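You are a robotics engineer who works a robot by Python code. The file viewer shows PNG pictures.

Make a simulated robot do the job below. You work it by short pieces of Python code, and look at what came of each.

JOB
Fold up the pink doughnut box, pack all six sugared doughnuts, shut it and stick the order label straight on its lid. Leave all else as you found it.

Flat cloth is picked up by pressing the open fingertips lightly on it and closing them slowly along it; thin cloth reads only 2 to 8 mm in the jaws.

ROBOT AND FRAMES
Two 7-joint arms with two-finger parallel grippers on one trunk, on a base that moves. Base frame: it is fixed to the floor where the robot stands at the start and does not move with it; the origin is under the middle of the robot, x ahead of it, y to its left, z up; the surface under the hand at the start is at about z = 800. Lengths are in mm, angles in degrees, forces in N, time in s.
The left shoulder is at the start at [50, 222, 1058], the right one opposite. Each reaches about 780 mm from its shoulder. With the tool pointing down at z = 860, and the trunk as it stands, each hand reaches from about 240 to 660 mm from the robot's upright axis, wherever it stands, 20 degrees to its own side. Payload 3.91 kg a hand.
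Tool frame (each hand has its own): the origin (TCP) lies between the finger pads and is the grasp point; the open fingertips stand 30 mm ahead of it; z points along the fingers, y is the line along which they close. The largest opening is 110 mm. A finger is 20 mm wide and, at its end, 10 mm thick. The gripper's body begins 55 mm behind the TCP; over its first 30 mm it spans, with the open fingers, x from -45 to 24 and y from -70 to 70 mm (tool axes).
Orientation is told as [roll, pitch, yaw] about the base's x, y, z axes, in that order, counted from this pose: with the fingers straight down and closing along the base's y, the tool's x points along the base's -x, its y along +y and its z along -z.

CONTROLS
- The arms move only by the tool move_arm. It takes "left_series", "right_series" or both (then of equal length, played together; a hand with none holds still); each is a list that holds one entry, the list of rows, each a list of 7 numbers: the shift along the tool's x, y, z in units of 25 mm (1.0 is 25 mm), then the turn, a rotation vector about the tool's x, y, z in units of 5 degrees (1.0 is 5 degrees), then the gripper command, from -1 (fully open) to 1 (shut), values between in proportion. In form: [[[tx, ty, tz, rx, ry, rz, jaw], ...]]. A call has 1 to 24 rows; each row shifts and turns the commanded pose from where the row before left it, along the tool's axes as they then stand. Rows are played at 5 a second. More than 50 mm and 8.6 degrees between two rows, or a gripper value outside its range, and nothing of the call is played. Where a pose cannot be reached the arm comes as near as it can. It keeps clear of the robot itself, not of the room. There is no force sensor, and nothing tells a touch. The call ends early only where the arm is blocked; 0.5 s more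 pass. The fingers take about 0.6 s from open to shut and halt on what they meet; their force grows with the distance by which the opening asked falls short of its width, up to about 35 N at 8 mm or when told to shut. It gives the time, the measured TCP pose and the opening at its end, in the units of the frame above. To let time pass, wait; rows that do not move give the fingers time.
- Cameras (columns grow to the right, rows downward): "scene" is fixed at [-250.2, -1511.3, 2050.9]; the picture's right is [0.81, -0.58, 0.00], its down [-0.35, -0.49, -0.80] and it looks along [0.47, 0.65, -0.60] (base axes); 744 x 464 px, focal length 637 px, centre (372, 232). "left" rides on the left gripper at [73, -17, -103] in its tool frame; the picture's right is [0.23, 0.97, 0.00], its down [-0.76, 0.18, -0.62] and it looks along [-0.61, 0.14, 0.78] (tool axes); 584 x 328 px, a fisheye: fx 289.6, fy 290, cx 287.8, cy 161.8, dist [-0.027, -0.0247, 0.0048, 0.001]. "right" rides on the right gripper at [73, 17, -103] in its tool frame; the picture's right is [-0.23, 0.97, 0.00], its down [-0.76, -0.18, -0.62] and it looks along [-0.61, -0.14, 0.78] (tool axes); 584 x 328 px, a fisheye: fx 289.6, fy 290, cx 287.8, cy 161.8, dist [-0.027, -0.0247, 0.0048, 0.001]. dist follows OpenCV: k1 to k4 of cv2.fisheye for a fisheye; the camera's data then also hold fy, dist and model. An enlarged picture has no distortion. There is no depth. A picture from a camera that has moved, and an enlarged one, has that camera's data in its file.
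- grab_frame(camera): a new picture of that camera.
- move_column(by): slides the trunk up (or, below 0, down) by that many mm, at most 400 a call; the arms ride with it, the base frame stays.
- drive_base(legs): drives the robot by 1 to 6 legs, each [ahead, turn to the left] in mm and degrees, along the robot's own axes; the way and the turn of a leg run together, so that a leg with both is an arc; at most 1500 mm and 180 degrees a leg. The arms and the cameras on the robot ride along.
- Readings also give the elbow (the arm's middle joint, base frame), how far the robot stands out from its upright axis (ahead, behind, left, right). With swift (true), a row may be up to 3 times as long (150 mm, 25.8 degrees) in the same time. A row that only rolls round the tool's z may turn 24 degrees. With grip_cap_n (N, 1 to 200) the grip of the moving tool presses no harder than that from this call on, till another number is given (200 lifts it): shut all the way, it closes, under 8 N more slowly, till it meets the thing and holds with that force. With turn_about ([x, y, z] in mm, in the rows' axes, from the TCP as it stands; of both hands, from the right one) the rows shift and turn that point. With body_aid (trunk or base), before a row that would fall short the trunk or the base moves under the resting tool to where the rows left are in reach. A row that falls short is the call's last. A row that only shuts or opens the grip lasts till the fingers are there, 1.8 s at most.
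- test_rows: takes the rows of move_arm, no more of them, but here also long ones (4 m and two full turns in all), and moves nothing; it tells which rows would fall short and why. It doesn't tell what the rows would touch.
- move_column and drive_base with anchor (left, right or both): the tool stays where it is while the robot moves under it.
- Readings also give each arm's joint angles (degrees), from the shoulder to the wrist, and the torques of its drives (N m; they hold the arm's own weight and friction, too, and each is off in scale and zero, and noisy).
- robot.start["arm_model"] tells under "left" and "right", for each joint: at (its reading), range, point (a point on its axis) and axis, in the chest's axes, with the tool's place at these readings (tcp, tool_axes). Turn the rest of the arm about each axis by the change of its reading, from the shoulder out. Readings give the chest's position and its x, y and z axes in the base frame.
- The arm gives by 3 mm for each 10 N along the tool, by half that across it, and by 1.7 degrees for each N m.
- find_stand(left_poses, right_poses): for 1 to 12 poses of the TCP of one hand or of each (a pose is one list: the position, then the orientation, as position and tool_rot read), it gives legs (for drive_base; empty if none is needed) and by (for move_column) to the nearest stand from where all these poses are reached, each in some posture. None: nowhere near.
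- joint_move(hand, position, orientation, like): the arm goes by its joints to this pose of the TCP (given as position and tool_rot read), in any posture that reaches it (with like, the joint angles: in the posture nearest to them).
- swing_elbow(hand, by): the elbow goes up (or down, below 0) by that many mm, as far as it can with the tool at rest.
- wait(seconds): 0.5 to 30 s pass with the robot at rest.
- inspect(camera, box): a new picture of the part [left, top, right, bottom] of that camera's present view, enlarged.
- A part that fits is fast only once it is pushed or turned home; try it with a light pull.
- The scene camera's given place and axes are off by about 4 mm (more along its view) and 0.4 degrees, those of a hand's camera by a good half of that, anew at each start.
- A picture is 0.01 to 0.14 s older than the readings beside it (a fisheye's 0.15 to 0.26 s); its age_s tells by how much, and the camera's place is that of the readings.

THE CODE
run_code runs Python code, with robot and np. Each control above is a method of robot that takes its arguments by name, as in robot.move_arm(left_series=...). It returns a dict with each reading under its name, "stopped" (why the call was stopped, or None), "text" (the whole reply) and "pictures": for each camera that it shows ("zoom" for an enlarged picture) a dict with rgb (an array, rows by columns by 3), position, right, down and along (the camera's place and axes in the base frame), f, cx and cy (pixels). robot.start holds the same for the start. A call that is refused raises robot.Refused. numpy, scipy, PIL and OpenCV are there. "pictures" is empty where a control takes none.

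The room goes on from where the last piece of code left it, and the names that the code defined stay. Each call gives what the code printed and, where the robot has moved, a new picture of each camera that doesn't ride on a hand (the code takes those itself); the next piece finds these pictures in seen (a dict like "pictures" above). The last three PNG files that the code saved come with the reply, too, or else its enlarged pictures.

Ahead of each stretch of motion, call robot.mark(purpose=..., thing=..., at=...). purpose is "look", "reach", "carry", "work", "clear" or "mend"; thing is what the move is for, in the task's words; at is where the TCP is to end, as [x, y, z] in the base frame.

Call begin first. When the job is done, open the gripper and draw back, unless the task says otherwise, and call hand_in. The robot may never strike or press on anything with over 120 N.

Request:
begin()

```text
The code runs in /workdir/runs/start0.
time_s: 0.0
left_position: [305.7, 153.2, 1039.8]
left_tool_rot: [0.0, 0.0, 0.1]
left_width: 110.1
left_joint angles: [117.7, 47.0, -82.9, 122.7, 121.3, -101.7, 80.4]
left_joint torques: [8.51, -0.62, 4.49, -2.61, 0.08, 0.04, 0.08]
left_elbow: [239.6, 426.7, 1162.7]
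right_position: [389.7, -105.3, 1038.9]
right_tool_rot: [-0.1, 0.0, 0.0]
right_width: 110.2
right_joint angles: [104.8, 31.7, -75.1, 102.4, -71.9, 108.7, -104.5]
right_joint torques: [11.16, 0.19, 5.21, -1.7, -0.07, 0.05, 0.03]
right_elbow: [304.1, -361.9, 1130.0]
trunk travel left (down, up): [-300.0, 182.0]
robot x, y, heading: [1.9, 1.0, -0.0]
stands out: [435.0, 293.0, 488.0, 426.0]
chest position: [-1.0, 0.0, 1057.8]
chest axes: [[1.0, 0.0, 0.0], [0.0, 1.0, 0.0], [0.0, 0.0, 1.0]]
at 0 s; pictures: scene
```

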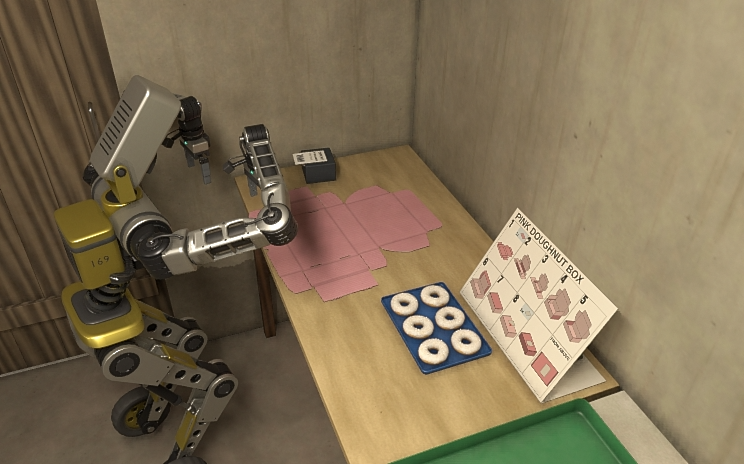

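```python
from PIL import Image
import cv2
print(robot.start.keys())
def save(p,name): Image.fromarray(p['rgb']).save(name)
r=robot.inspect(camera="scene", box=[450,195,630,410]); p=r['pictures']['zoom']; print(p['rgb'].shape, r['text']); save(p,'card.png')
r=robot.inspect(camera="scene", box=[240,170,460,310]); p=r['pictures']['zoom']; save(p,'box.png')
r=robot.inspect(camera="scene", box=[280,135,350,195]); p=r['pictures']['zoom']; save(p,'lab.png')
print(robot.start['arm_model'])
```

```text
dict_keys(['stopped', 'text', 'time_s', 'left_position', 'left_tool_rot', 'left_width', 'left_joint angles', 'left_joint torques', 'left_elbow', 'right_position', 'right_tool_rot', 'right_width', 'right_joint angles', 'right_joint torques', 'right_elbow', 'trunk travel left (down, up)', 'robot x, y, heading', 'stands out', 'chest position', 'chest axes', 'pictures', 'arm_model'])
(464, 744, 3) 2.16 times; it has an f, cx and cy of its own
{'left': {'at': [117.75, 46.95, -82.92, 122.7, 121.3, -101.69, 80.4], 'range': [[-66.0, 170.0], [-23.0, 147.0], [-147.0, 147.0], [2.0, 144.0], [-164.0, 164.0], [-115.0, 115.0], [-172.0, 172.0]], 'point': [[50.0, 157.8, 0.0], [50.0, 222.2, 0.0], [103.9, 287.5, 28.4], [241.5, 426.2, 103.5], [273.2, 342.2, 132.5], [305.6, 153.3, 172.5], [305.6, 153.2, 117.5]], 'axis': [[0.0, -1.0, 0.0], [-0.4656, 0.0, 0.885], [-0.6041, -0.7308, -0.3178], [0.5418, -0.0842, -0.8363], [-0.1654, 0.9649, -0.2042], [-0.9856, -0.169, -0.0002], [-0.0005, 0.0016, 1.0]], 'slides': [False, False, False, False, False, False, False], 'tcp': [305.7, 153.0, -17.5], 'tool_axes': [[-1.0, -0.0022, -0.0005], [-0.0022, 1.0, -0.0016], [0.0005, -0.0016, -1.0]]}, 'right': {'at': [104.83, 31.66, -75.14, 102.44, -71.91, 108.74, -104.49], 'range': [[-66.0, 170.0], [-23.0, 147.0], [-147.0, 147.0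], [2.0, 144.0], [-164.0, 164.0], [-115.0, 115.0], [-172.0, 172.0]], 'point': [[50.0, -157.8, 0.0], [50.0, -222.2, 0.0], [123.5, -269.1, 19.5], [303.4, -362.0, 72.4], [343.2, -284.2, 108.0], [389.7, -104.7, 171.0], [389.7, -104.7, 116.0]], 'axis': [[0.0, -1.0, 0.0], [0.256, 0.0, -0.9667], [0.8228, -0.5248, 0.2179], [-0.3775, -0.2183, 0.8999], [0.2375, 0.9165, 0.322], [-0.968, 0.251, -0.0003], [0.0004, 0.0006, -1.0]], 'slides': [False, False, False, False, False, False, False], 'tcp': [389.8, -104.6, -19.0], 'tool_axes': [[-1.0, 0.0008, -0.0004], [0.0008, 1.0, 0.0006], [0.0004, 0.0006, -1.0]]}}
at 0 s; pictures: card.png, box.png, lab.png
```

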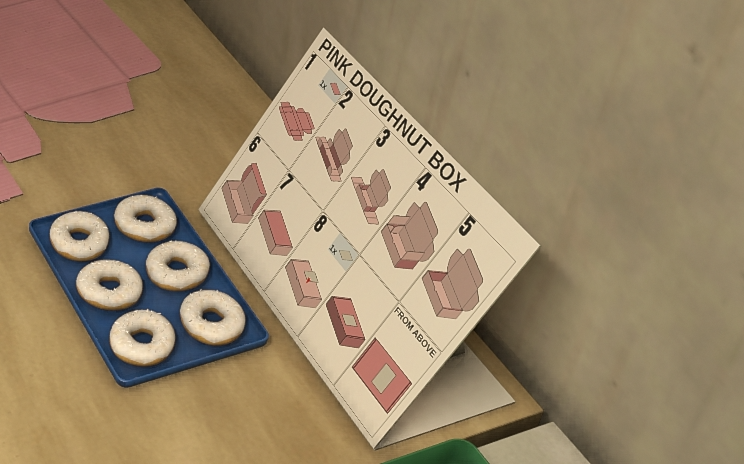

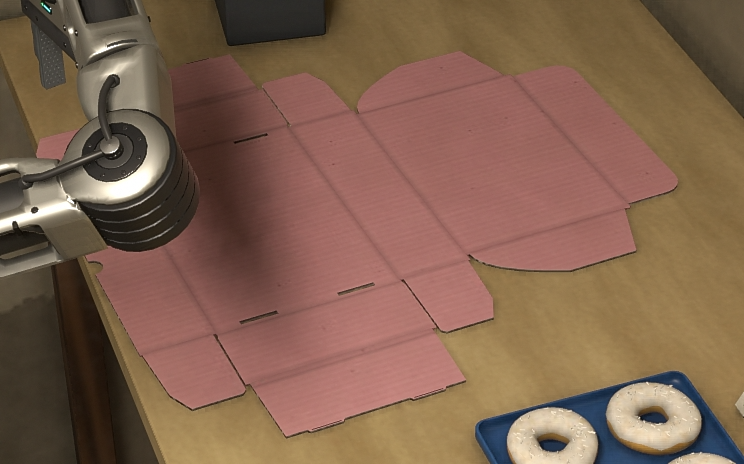

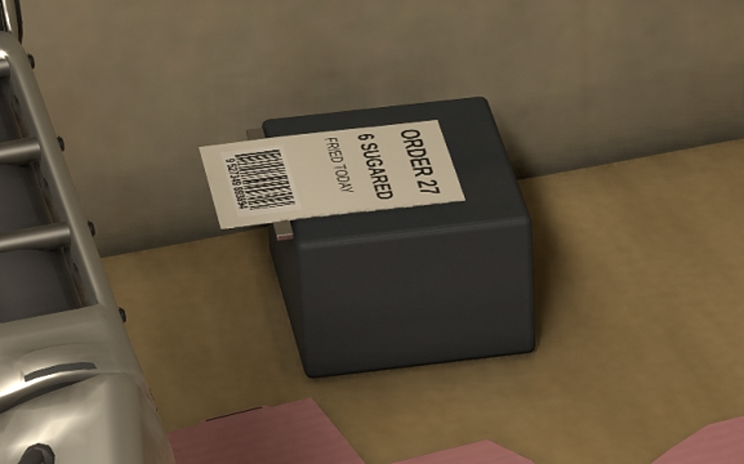

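```python
def zoom(cam,box,name):
    r=robot.inspect(camera=cam, box=box); p=r['pictures']['zoom']; save(p,name); return p
zoom('scene',[485,220,565,290],'c1.png')
zoom('scene',[530,265,610,350],'c2.png')
zoom('scene',[460,260,560,360],'c3.png')
```

```text
at 0 s; pictures: c1.png, c2.png, c3.png
```

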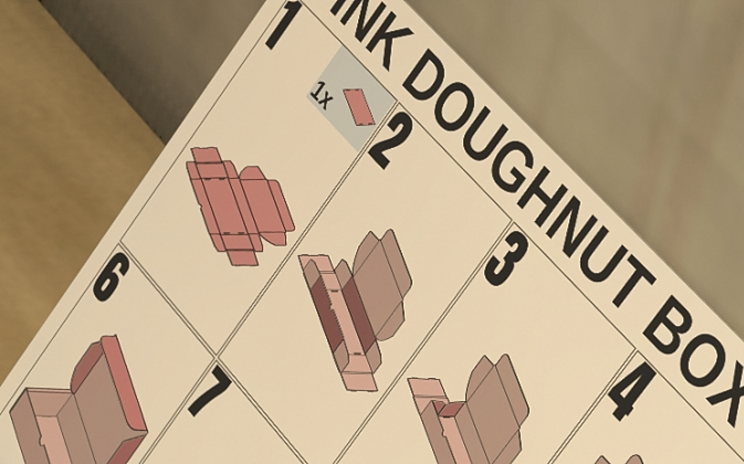

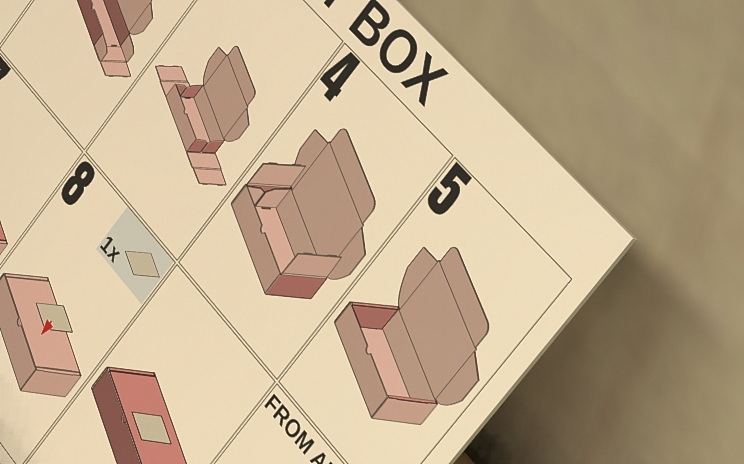

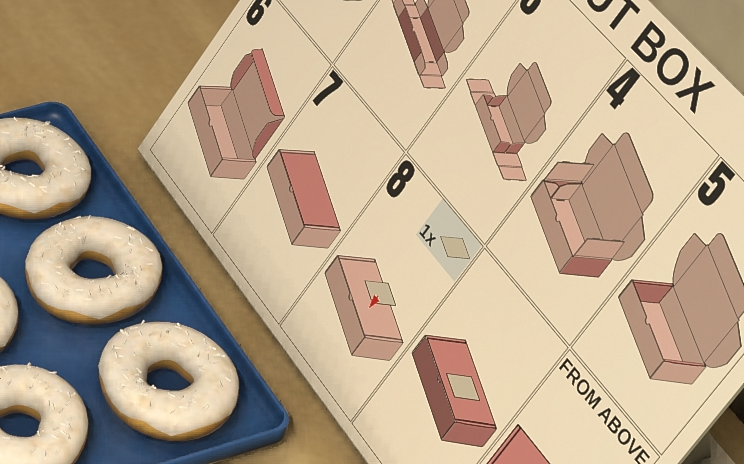

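```python
L0=robot.grab_frame(camera='left')['pictures']['left']; R0=robot.grab_frame(camera='right')['pictures']['right']
save(L0,'L0.png'); save(R0,'R0.png')
print({k:v for k,v in L0.items() if k!='rgb'})
print({k:v for k,v in R0.items() if k!='rgb'})
S0=robot.start['pictures']['scene']
print({k:v for k,v in S0.items() if k!='rgb'})
```

```text
{'position': array([ 233.1,  136.1, 1143.4]), 'right': array([-2.301e-01,  9.731e-01, -4.000e-04]), 'down': array([0.7608, 0.1802, 0.6235]), 'along': array([ 0.6069,  0.1431, -0.7819]), 'f': 289.6, 'cx': 287.8, 'cy': 161.8, 'fy': 290.0, 'dist': array([-0.027 , -0.0247,  0.0048,  0.001 ]), 'model': 'fisheye', 'age_s': 0.18}
{'position': array([ 317.3,  -87.8, 1141.4]), 'right': array([2.283e-01, 9.736e-01, 6.000e-04]), 'down': array([ 0.7617, -0.1789,  0.6227]), 'along': array([ 0.6063, -0.1417, -0.7825]), 'f': 289.6, 'cx': 287.8, 'cy': 161.8, 'fy': 290.0, 'dist': array([-0.027 , -0.0247,  0.0048,  0.001 ]), 'model': 'fisheye', 'age_s': 0.189}
{'position': array([ -250.2, -1511.3,  2050.9]), 'right': array([ 0.8114, -0.5846,  0.    ]), 'down': array([-0.3518, -0.4882, -0.7987]), 'along': array([ 0.4669,  0.648 , -0.6018]), 'f': 637.4, 'cx': 372.0, 'cy': 232.0, 'age_s': 0.114}
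at 0 s; pictures: L0.png, R0.png
```

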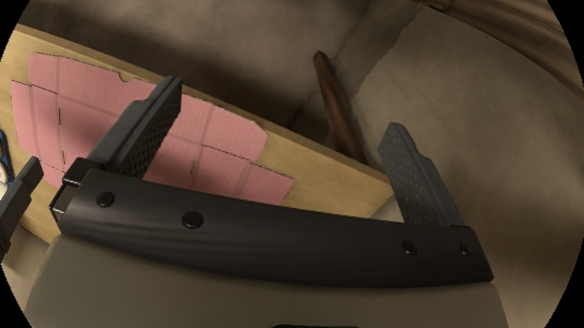

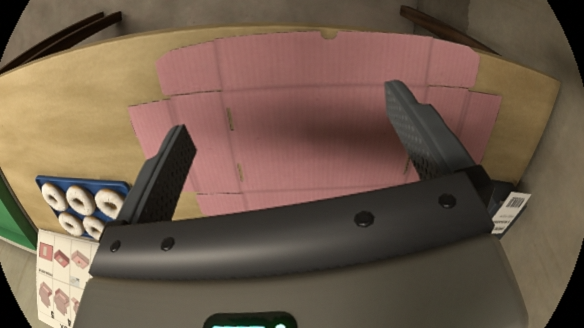

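```python
from scipy.spatial.transform import Rotation as Rot
def proj(p,P):
    P=np.asarray(P,float); d=P-p['position']
    x=d@p['right']; y=d@p['down']; z=d@p['along']
    if p.get('model')=='fisheye':
        r=np.hypot(x,y); th=np.arctan2(r,z); k=p['dist']
        td=th*(1+k[0]*th**2+k[1]*th**4+k[2]*th**6+k[3]*th**8)
        s=td/np.maximum(r,1e-9)
        return np.stack([p['cx']+p['f']*x*s,p['cy']+p['fy']*y*s],-1)
    return np.stack([p['cx']+p['f']*x/z,p['cy']+p.get('fy',p['f'])*y/z],-1)
def ray(p,u,v):
    x=(u-p['cx'])/p['f']; y=(v-p['cy'])/p.get('fy',p['f'])
    if p.get('model')=='fisheye':
        td=np.hypot(x,y); k=p['dist']; th=td
        for i in range(30): th=td/(1+k[0]*th**2+k[1]*th**4+k[2]*th**6+k[3]*th**8)
        s=np.sin(th)/max(td,1e-9); d=x*s*p['right']+y*s*p['down']+np.cos(th)*p['along']
    else: d=x*p['right']+y*p['down']+p['along']
    return d/np.linalg.norm(d)
def onz(p,u,v,z):
    d=ray(p,u,v); return p['position']+d*(z-p['position'][2])/d[2]
def onplane(p,u,v,P0,n):
    d=ray(p,u,v); n=np.array(n,float); return p['position']+d*((np.array(P0)-p['position'])@n)/(d@n)
def tri(*obs):
    A=np.zeros((3,3)); b=np.zeros(3)
    for p,u,v in obs:
        d=ray(p,u,v); M=np.eye(3)-np.outer(d,d); A+=M; b+=M@p['position']
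    X=np.linalg.solve(A,b)
    return X,[float(np.linalg.norm(np.cross(X-p['position'],ray(p,u,v)))) for p,u,v in obs]
def ortho(ps,z,x0,x1,y0,y1,s=2,grid=50,name=None):
    # picture: up = +x, left = +y
    if isinstance(ps,dict): ps=[ps]
    xs=np.arange(x1,x0,-1/s); ys=np.arange(y1,y0,-1/s)
    X,Y=np.meshgrid(xs,ys,indexing='ij'); P=np.stack([X,Y,np.full_like(X,z)],-1)
    out=np.zeros(X.shape+(3,),np.uint8)
    for p in ps:
        uv=proj(p,P).astype(np.float32); h,w=p['rgb'].shape[:2]
        ok=(uv[...,0]>=0)&(uv[...,0]<w-1)&(uv[...,1]>=0)&(uv[...,1]<h-1)&((P-p['position'])@p['along']>0)
        im=cv2.remap(p['rgb'],uv[...,0]-0.0,uv[...,1]-0.0,cv2.INTER_CUBIC); out[ok]=im[ok]
    if grid:
        for x in np.arange(np.ceil(x0/grid)*grid,x1,grid):
            r=int(round((x1-x)*s)); out[min(r,out.shape[0]-1),::4]=(0,255,255); cv2.putText(out,str(int(x)),(2,r-2),0,0.4,(255,255,0),1)
        for y in np.arange(np.ceil(y0/grid)*grid,y1,grid):
            c=int(round((y1-y)*s)); out[::4,min(c,out.shape[1]-1)]=(0,255,255); cv2.putText(out,str(int(y)),(c+2,12),0,0.4,(255,255,0),1)
    if name: Image.fromarray(out).save(name)
    return out
def tiles(cam,boxes): return [robot.inspect(camera=cam,box=b)['pictures']['zoom'] for b in boxes]
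Z0=tiles('scene',[[x,y,x+124,y+77] for x in (230,345) for y in (135,205,270)])
ortho([S0]+Z0,800,200,850,-450,400,s=1.4,name='o1.png')
ortho([R0],800,200,850,-450,400,s=1.4,name='o2.png')
ortho([L0],800,200,850,-450,400,s=1.4,name='o3.png')
```

```text
at 0 s; pictures: o1.png, o2.png, o3.png
```

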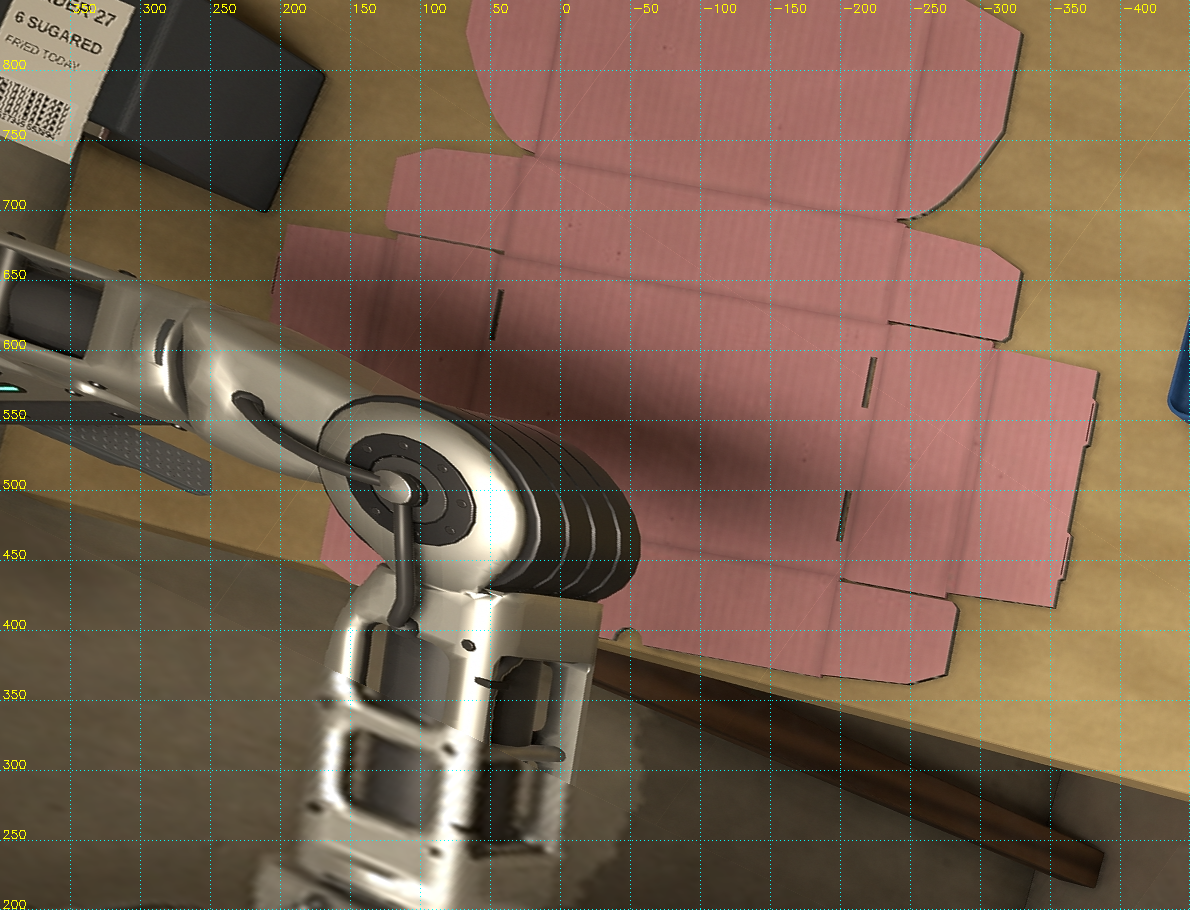

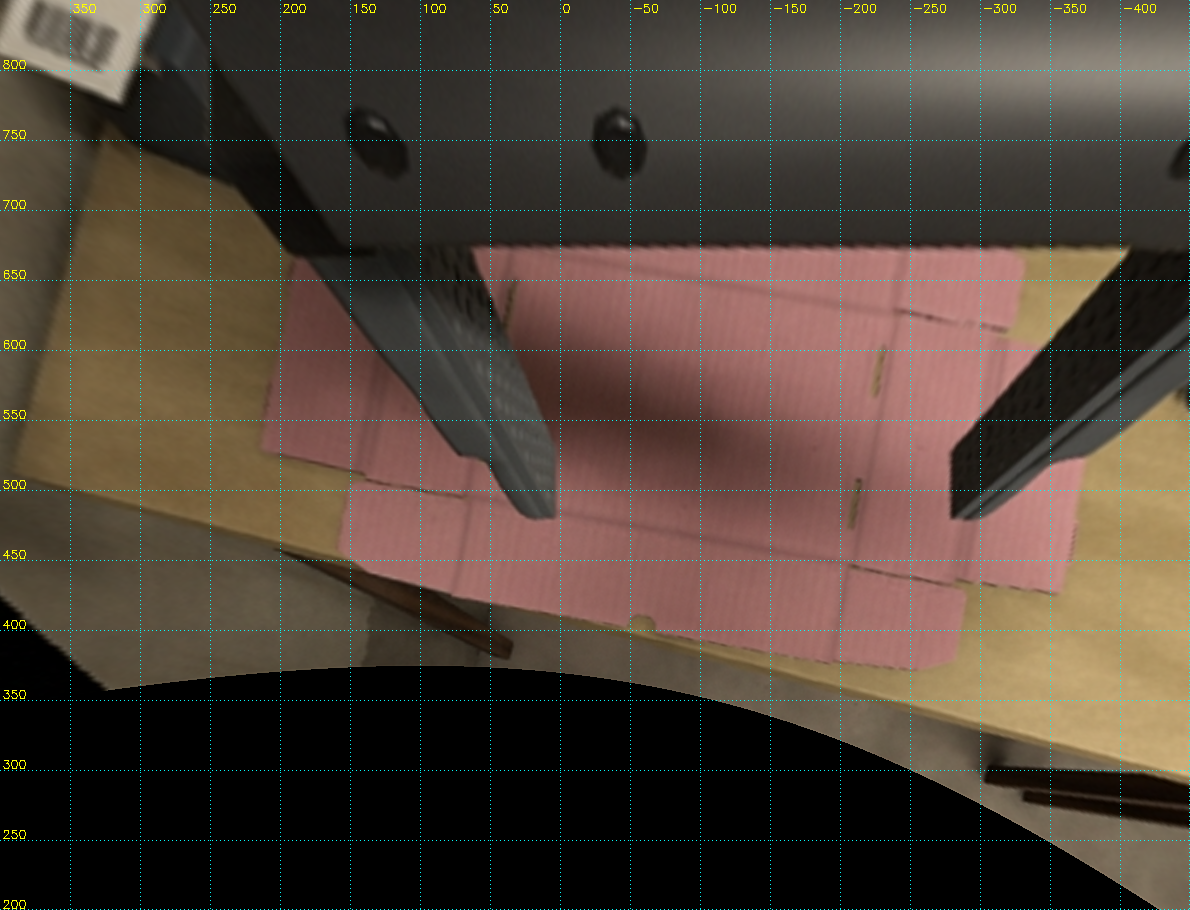

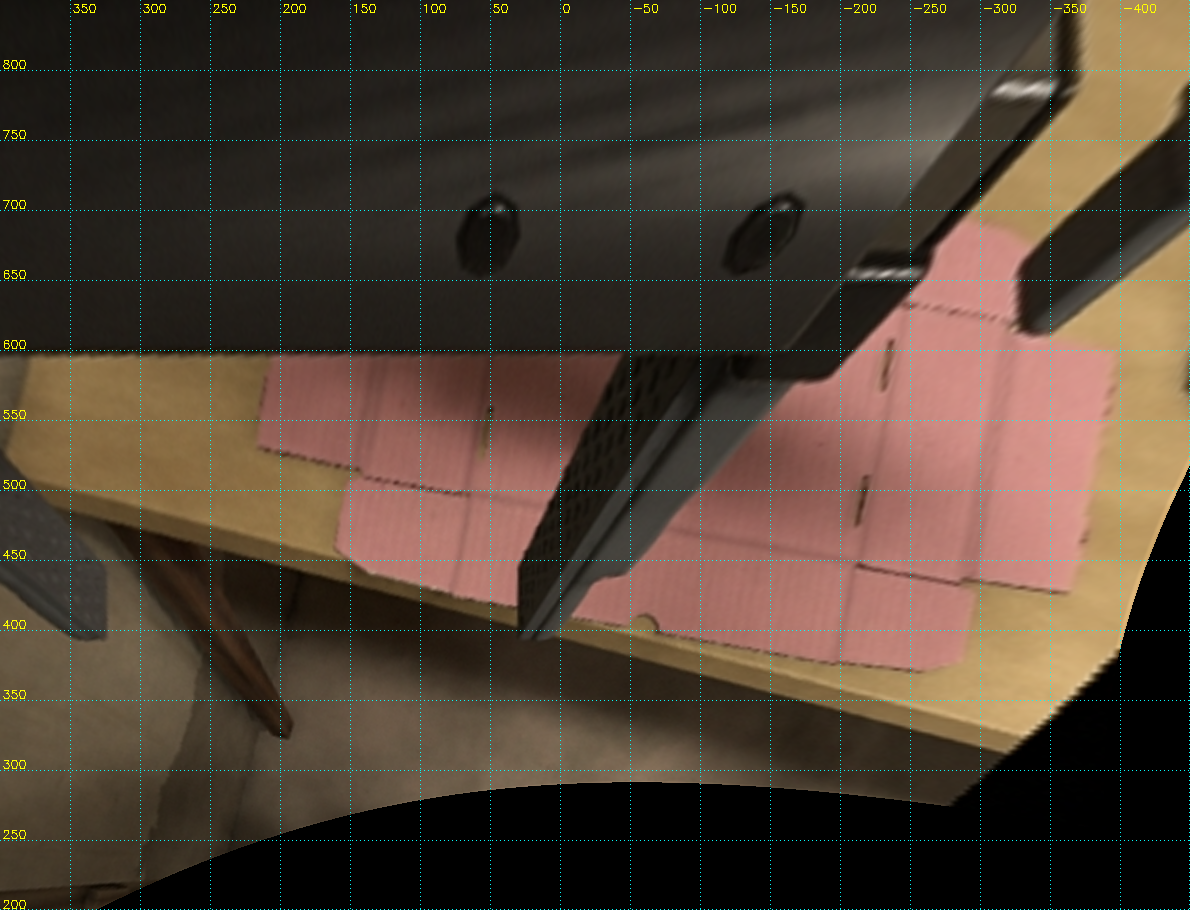

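```python
cz=robot.inspect(camera="scene", box=[450,195,630,410])['pictures']['zoom']
cs=np.array([[323,28],[540,246],[374,448],[198,211]],float)
rays=[ray(cz,*c) for c in cs]
# build by homography in scene px
sp=np.array([proj(S0,S0['position']+r*1000) for r in rays],np.float32)
W,H=1500,1000
Hm=cv2.getPerspectiveTransform(np.float32([[0,0],[W,0],[W,H],[0,H]]),sp)
g=np.stack(np.meshgrid(np.arange(W),np.arange(H)),-1).astype(np.float32)
uv=cv2.perspectiveTransform(g.reshape(-1,1,2),Hm).reshape(H,W,2)
D=((uv[...,0:1]-372)/S0['f'])*S0['right']+((uv[...,1:2]-232)/S0['f'])*S0['down']+S0['along']
P=S0['position']+1000*D
out=np.zeros((H,W,3),np.uint8)
for p in tiles('scene',[[x,y,x+124,y+77] for x in (450,510) for y in (200,265,330)]):
    q=proj(p,P).astype(np.float32); ok=(q[...,0]>=0)&(q[...,0]<743)&(q[...,1]>=0)&(q[...,1]<463)
    out[ok]=cv2.remap(p['rgb'],q[...,0],q[...,1],cv2.INTER_CUBIC)[ok]
Image.fromarray(out).save('cardr.png')
Z1=tiles('scene',[[x,y,x+124,y+77] for x in (230,345,460) for y in (135,205,270,340)])
ortho([S0]+Z1,800,150,1150,-1000,450,s=1.0,name='o1.png');
```

```text
at 0 s; pictures: cardr.png, o1.png
```

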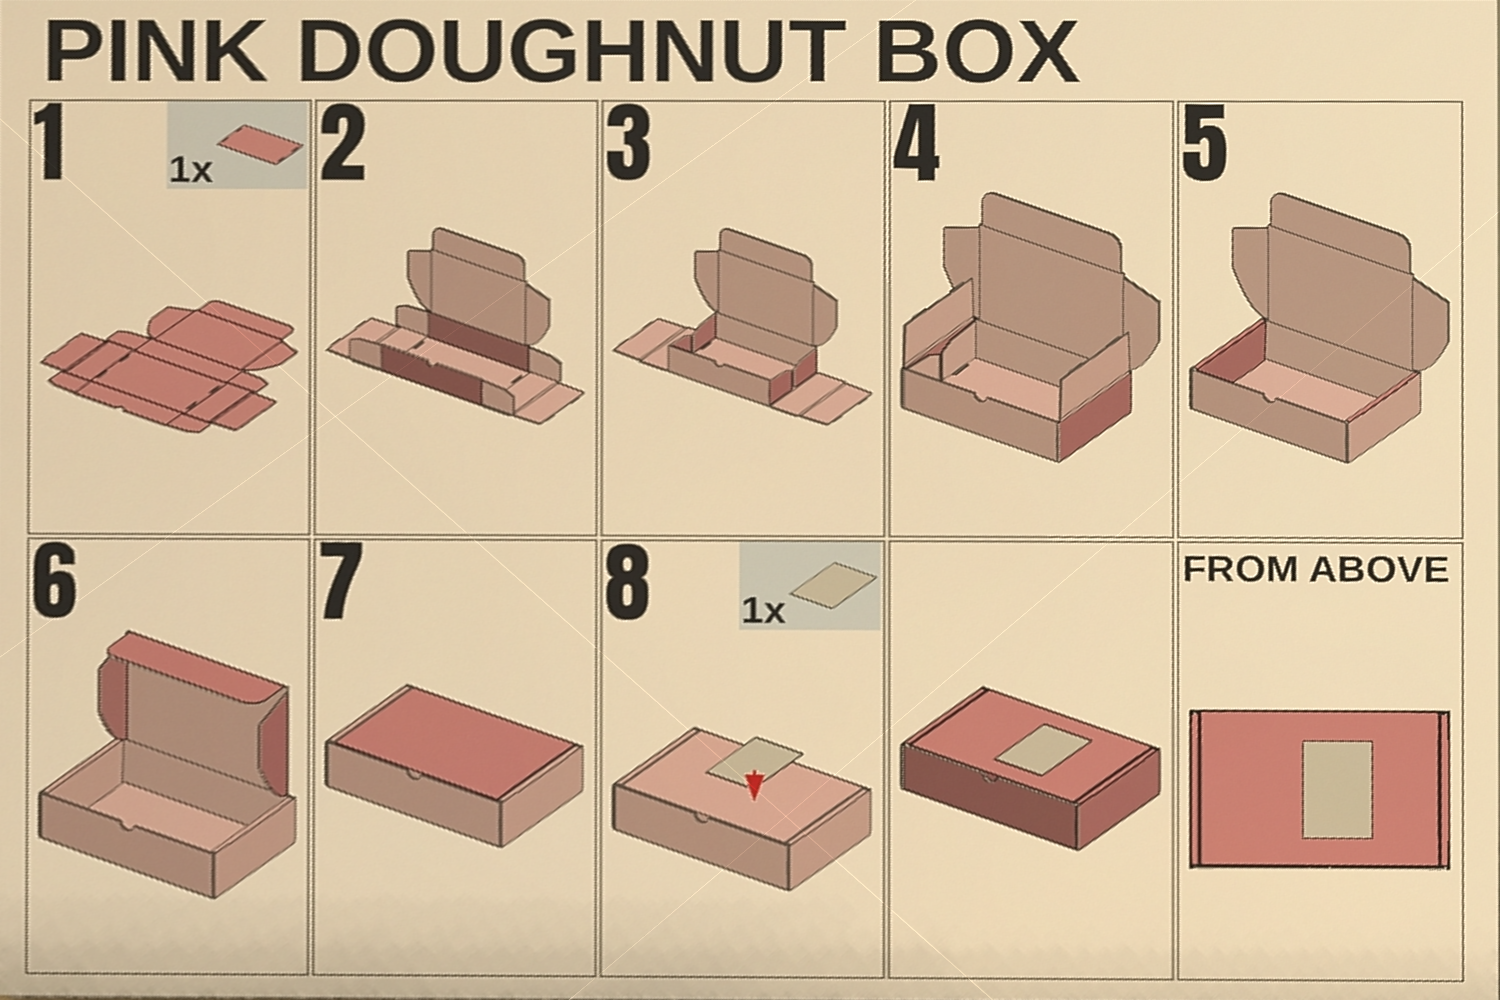

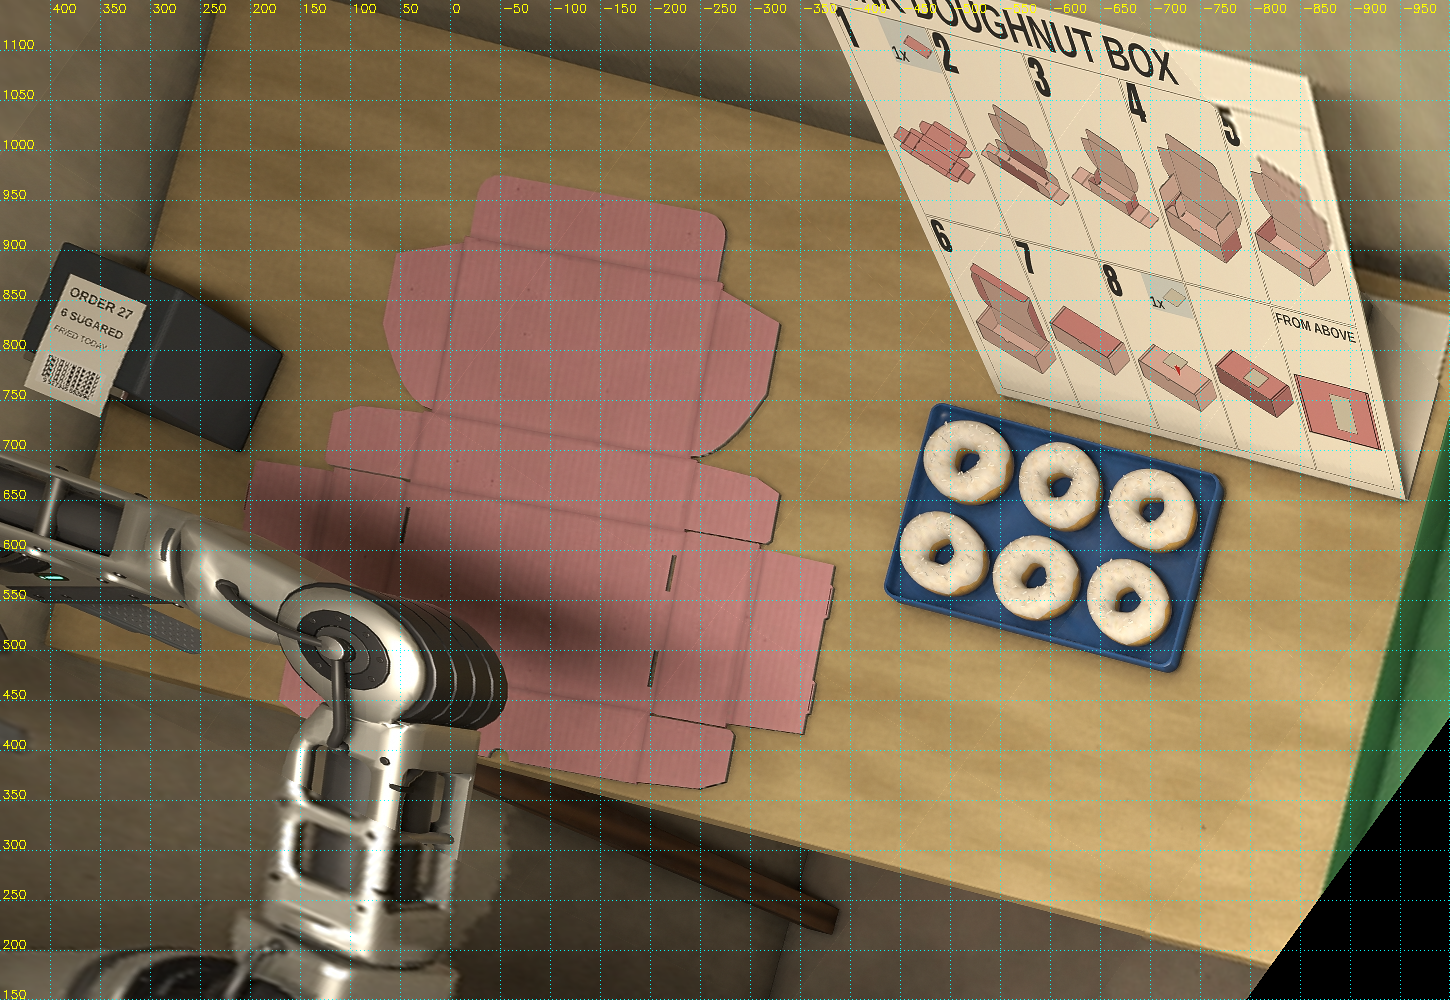

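```python
a=zoom('scene',[290,255,390,310],'a.png')
b=zoom('right',[120,90,260,200],'b.png')
c=zoom('left',[120,60,300,210],'c.png')
```

```text
at 0 s; pictures: a.png, b.png, c.png
```

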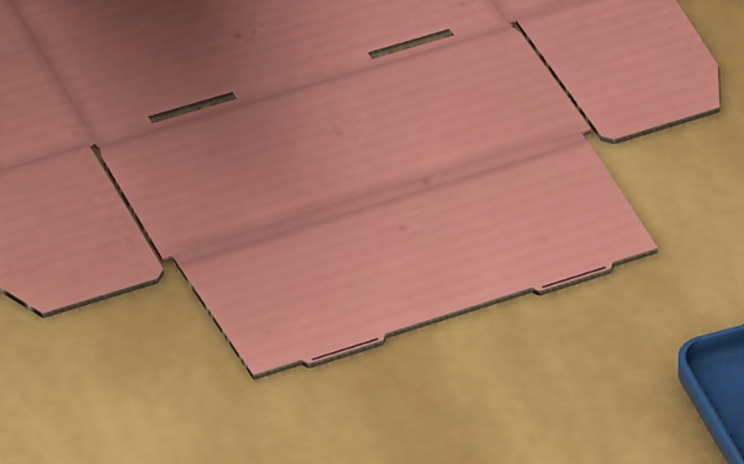

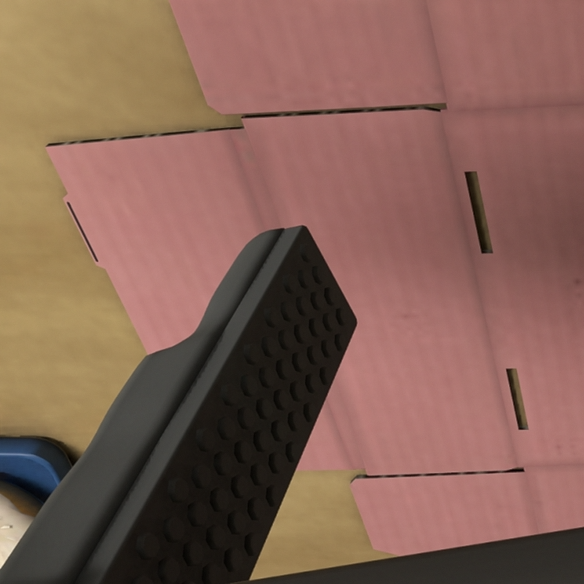

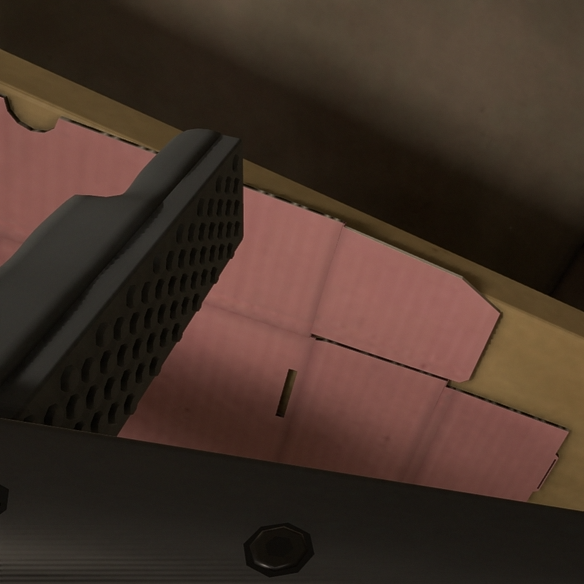

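```python
ZR=tiles('right',[[x,y,x+110,y+110] for x in (110,210,310,410) for y in (15,115)])
ZL=tiles('left',[[x,y,x+110,y+110] for x in (5,105,205) for y in (40,130)])
print({k:v for k,v in ZR[0].items() if k!='rgb'}, ZR[0]['rgb'].shape)
print({k:v for k,v in Z1[0].items() if k!='rgb'}, Z1[0]['rgb'].shape)
def ortho(ps,z,x0,x1,y0,y1,s=2,grid=50,name=None,F=None):
    # picture: up = +x, left = +y ; F=(origin xy, yaw deg) for a turned frame
    if isinstance(ps,dict): ps=[ps]
    xs=x1-(np.arange(int((x1-x0)*s))+0.5)/s; ys=y1-(np.arange(int((y1-y0)*s))+0.5)/s
    X,Y=np.meshgrid(xs,ys,indexing='ij')
    if F is not None:
        c_,s_=np.cos(np.radians(F[2])),np.sin(np.radians(F[2])); X,Y=F[0]+c_*X-s_*Y,F[1]+s_*X+c_*Y
    P=np.stack([X,Y,np.full_like(X,z)],-1)
    out=np.zeros(X.shape+(3,),np.uint8)
    for p in ps:
        uv=(proj(p,P)-0.5).astype(np.float32); h,w=p['rgb'].shape[:2]
        ok=(uv[...,0]>=0)&(uv[...,0]<w-1)&(uv[...,1]>=0)&(uv[...,1]<h-1)&((P-p['position'])@p['along']>0)
        im=cv2.remap(p['rgb'],uv[...,0],uv[...,1],cv2.INTER_CUBIC); out[ok]=im[ok]
    if grid:
        for x in np.arange(np.ceil(x0/grid)*grid,x1,grid):
            r=int(round((x1-x)*s)); out[min(r,out.shape[0]-1),::6]=(0,255,255); cv2.putText(out,str(int(x)),(2,r-2),0,0.4,(255,255,0),1)
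        for y in np.arange(np.ceil(y0/grid)*grid,y1,grid):
            c=int(round((y1-y)*s)); out[::6,min(c,out.shape[1]-1)]=(0,255,255); cv2.putText(out,str(int(y)),(c+2,12),0,0.4,(255,255,0),1)
    if name: Image.fromarray(out).save(name)
    return out
F0=(558,-89,-10.2)
ortho([R0]+ZR,802,-200,150,-320,320,s=2.4,name='o1.png',F=F0)
ortho([L0]+ZL,802,-200,150,-320,320,s=2.4,name='o2.png',F=F0)
ortho([S0]+Z1,802,-200,430,-320,320,s=2.0,name='o3.png',F=F0);
```

```text
{'position': array([ 317.3,  -87.8, 1141.4]), 'right': array([2.283e-01, 9.736e-01, 6.000e-04]), 'down': array([ 0.7617, -0.1789,  0.6227]), 'along': array([ 0.6063, -0.1417, -0.7825]), 'f': 1000.7, 'cx': 824.5, 'cy': 697.1, 'age_s': 0.189} (584, 584, 3)
{'position': array([ -250.2, -1511.3,  2050.9]), 'right': array([ 0.8114, -0.5846,  0.    ]), 'down': array([-0.3518, -0.4882, -0.7987]), 'along': array([ 0.4669,  0.648 , -0.6018]), 'f': 3824.5, 'cx': 852.0, 'cy': 583.0, 'age_s': 0.114} (464, 744, 3)
at 0 s; pictures: o1.png, o2.png, o3.png
```

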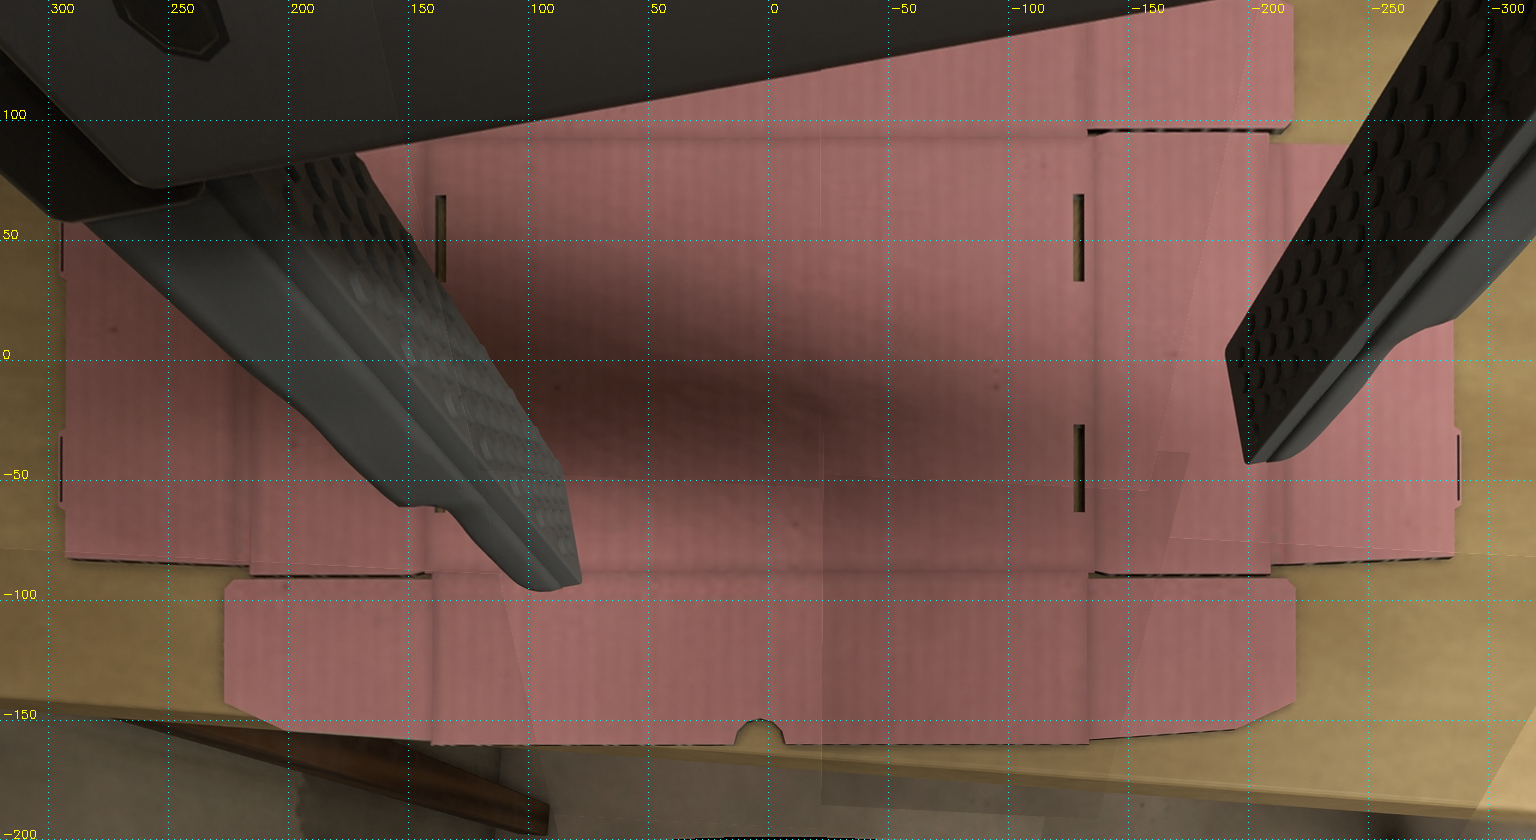

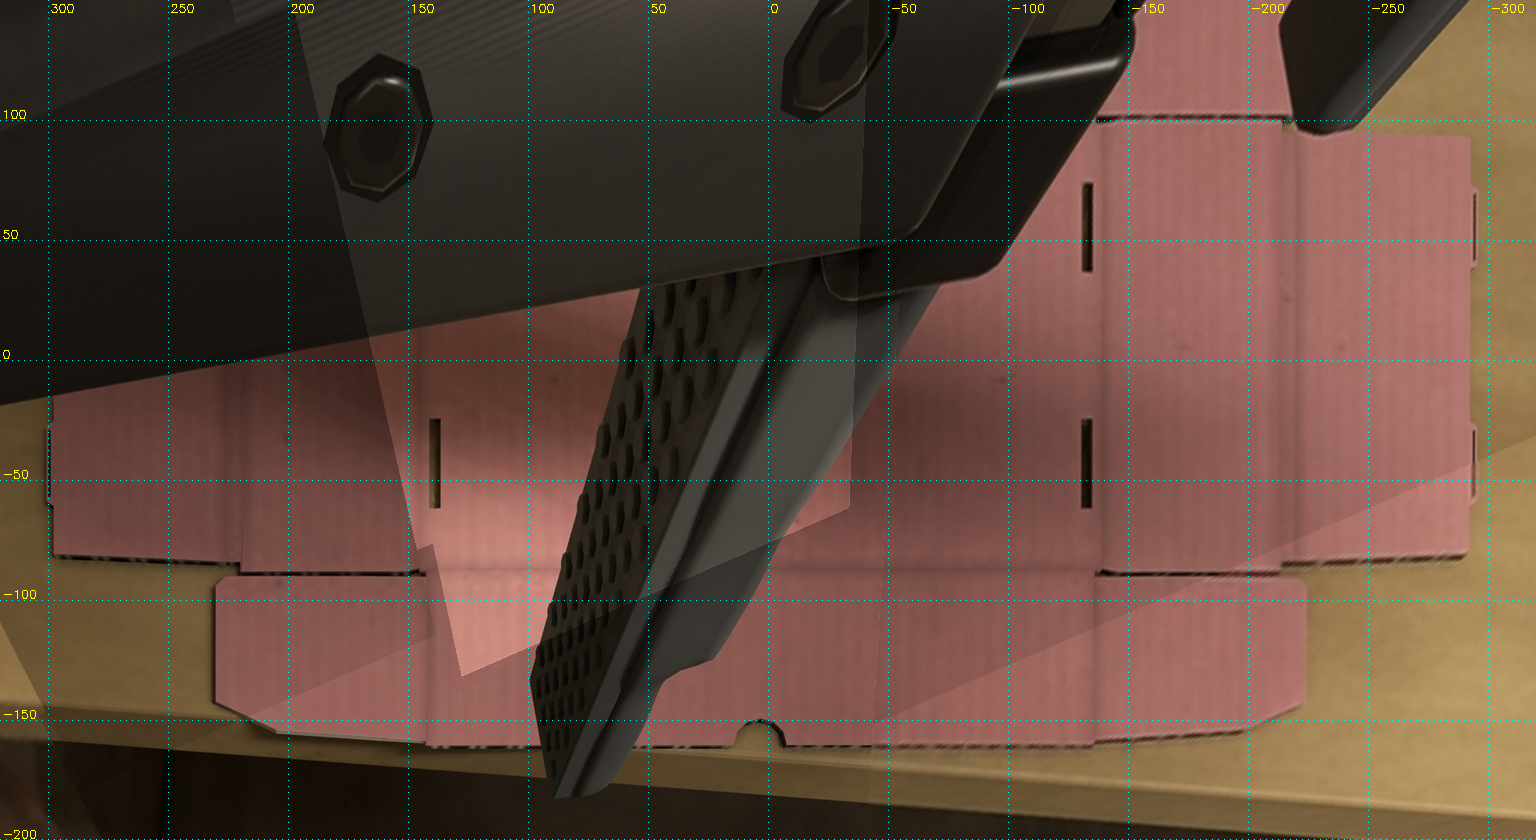

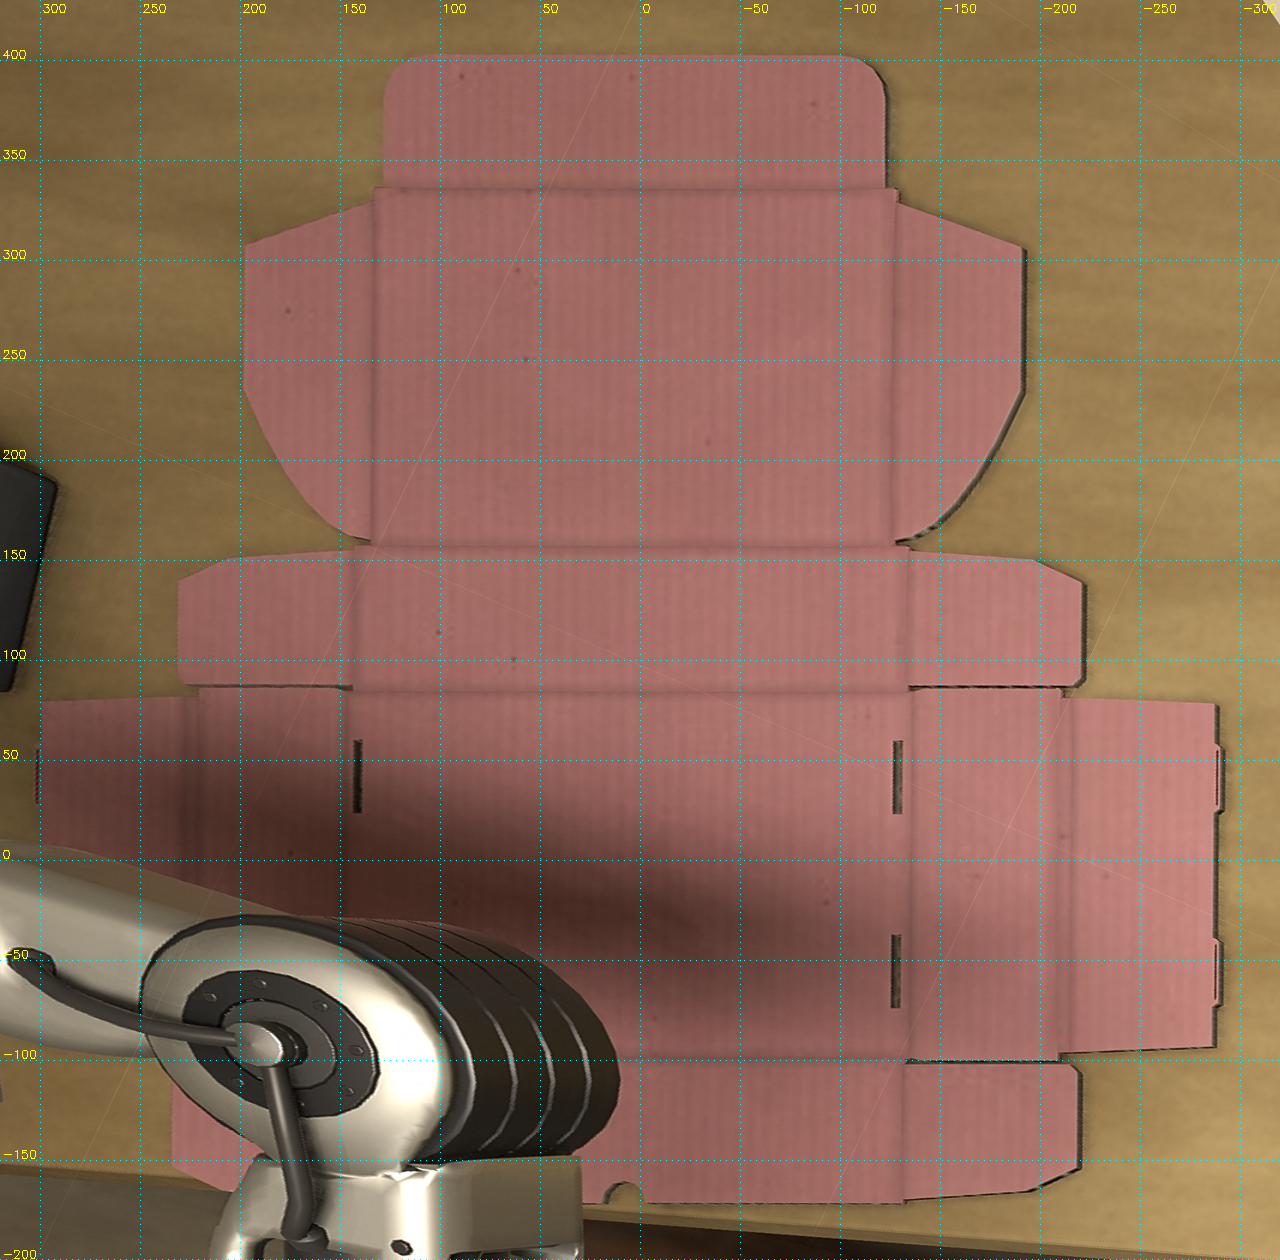

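```python
a=zoom('scene',[40,230,340,464],'a.png')
b=zoom('scene',[160,60,460,260],'b.png')
ortho([L0],0,-400,1200,-900,1200,s=0.6,grid=100,name='c.png');
```

```text
at 0 s; pictures: a.png, b.png, c.png
```

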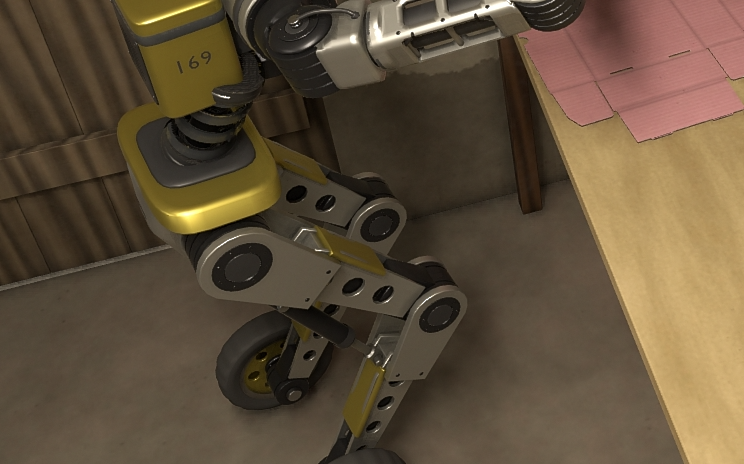

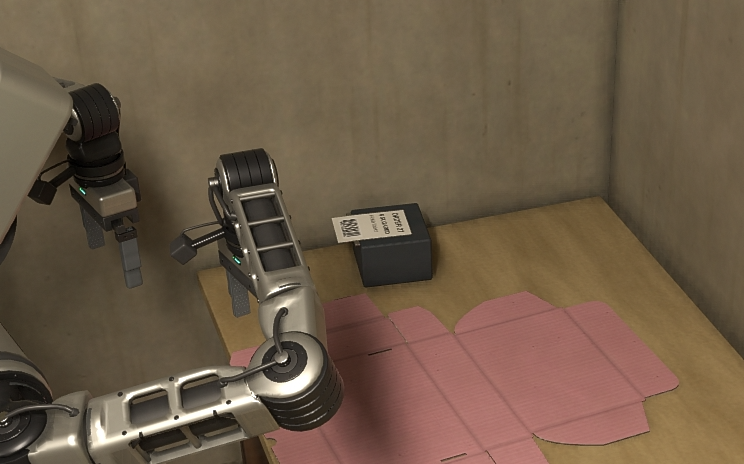

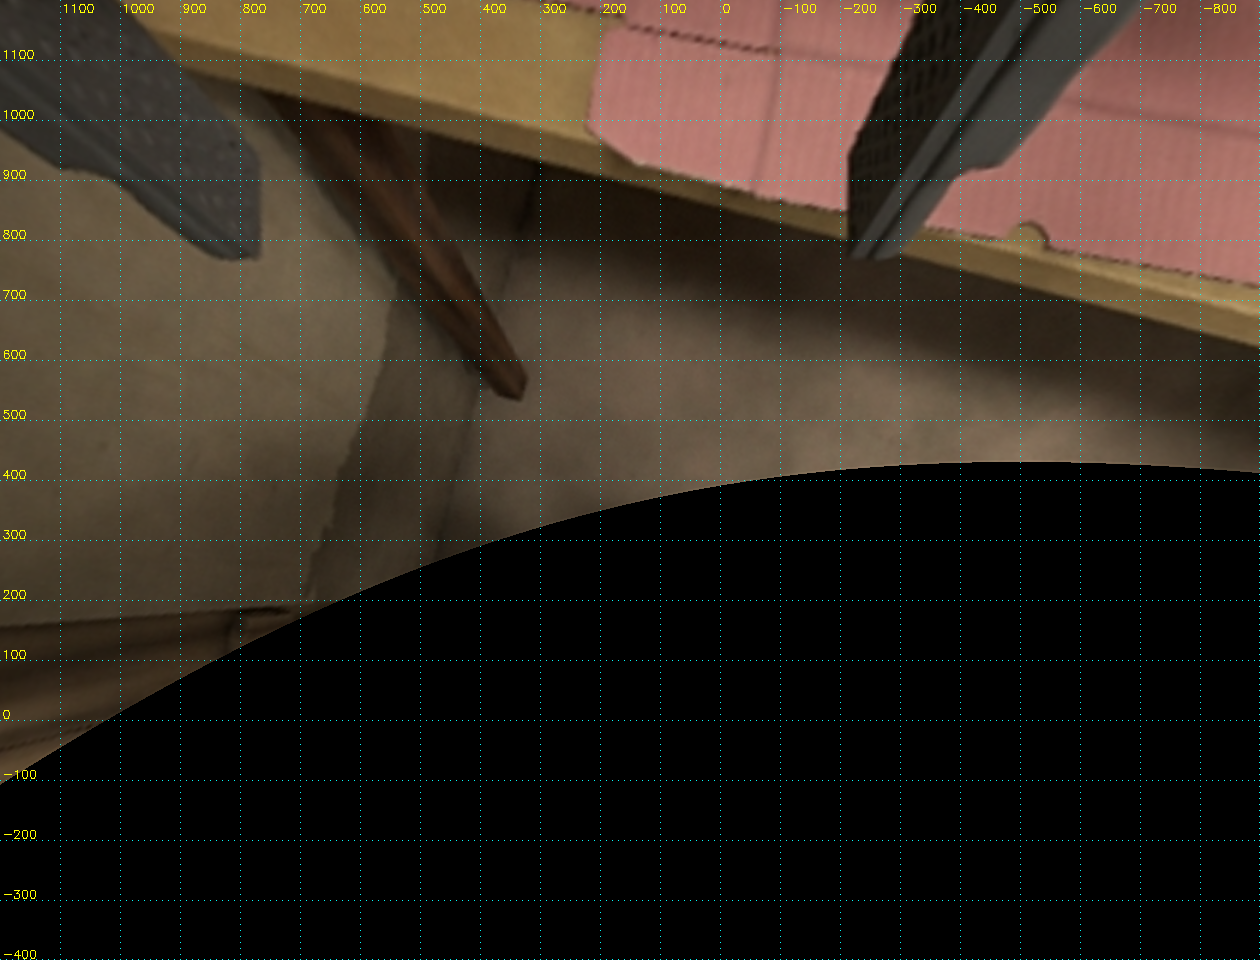

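```python
R00=np.diag([-1.,1,-1])
def Rfrom(rpy): return Rot.from_euler('xyz',rpy,degrees=True).as_matrix()@R00
def rpy(R): return Rot.from_matrix(R@R00).as_euler('xyz',degrees=True)
st=robot.start
def pose(r,h): return np.array(r[h+'_position'],float),Rfrom(r[h+'_tool_rot'])
FZ={}
ims=[]
for h,P in (('left',L0),('right',R0)):
    p,R=pose(st,h)
    for sgn in (1,-1):
        c=proj(P,p+R@np.array([0,55*sgn,30]))
        z=robot.inspect(camera=h,box=[int(c[0]-35),int(c[1]-35),int(c[0]+35),int(c[1]+35)])['pictures']['zoom']; FZ[h,sgn]=z
        im=cv2.convertScaleAbs(z['rgb'],alpha=2.2)
        for x in (-10,10):
            q=proj(z,p+R@np.array([x,55*sgn,30])); cv2.circle(im,(int(q[0]),int(q[1])),3,(0,255,0),-1); print(h,sgn,x,q.round(1))
        ims.append(im)
Image.fromarray(np.vstack([np.hstack(ims[:2]),np.hstack(ims[2:])])).save('a.png')
```

```text
left 1 -10 [220.5 408.1]
left 1 10 [333.4 194.7]
left -1 -10 [322.7 436.2]
left -1 10 [323.1 195.3]
right 1 -10 [269.9 435.7]
right 1 10 [269.1 191.7]
right -1 -10 [371.9 409.9]
right -1 10 [258.2 197.2]
at 0 s; pictures: a.png
```

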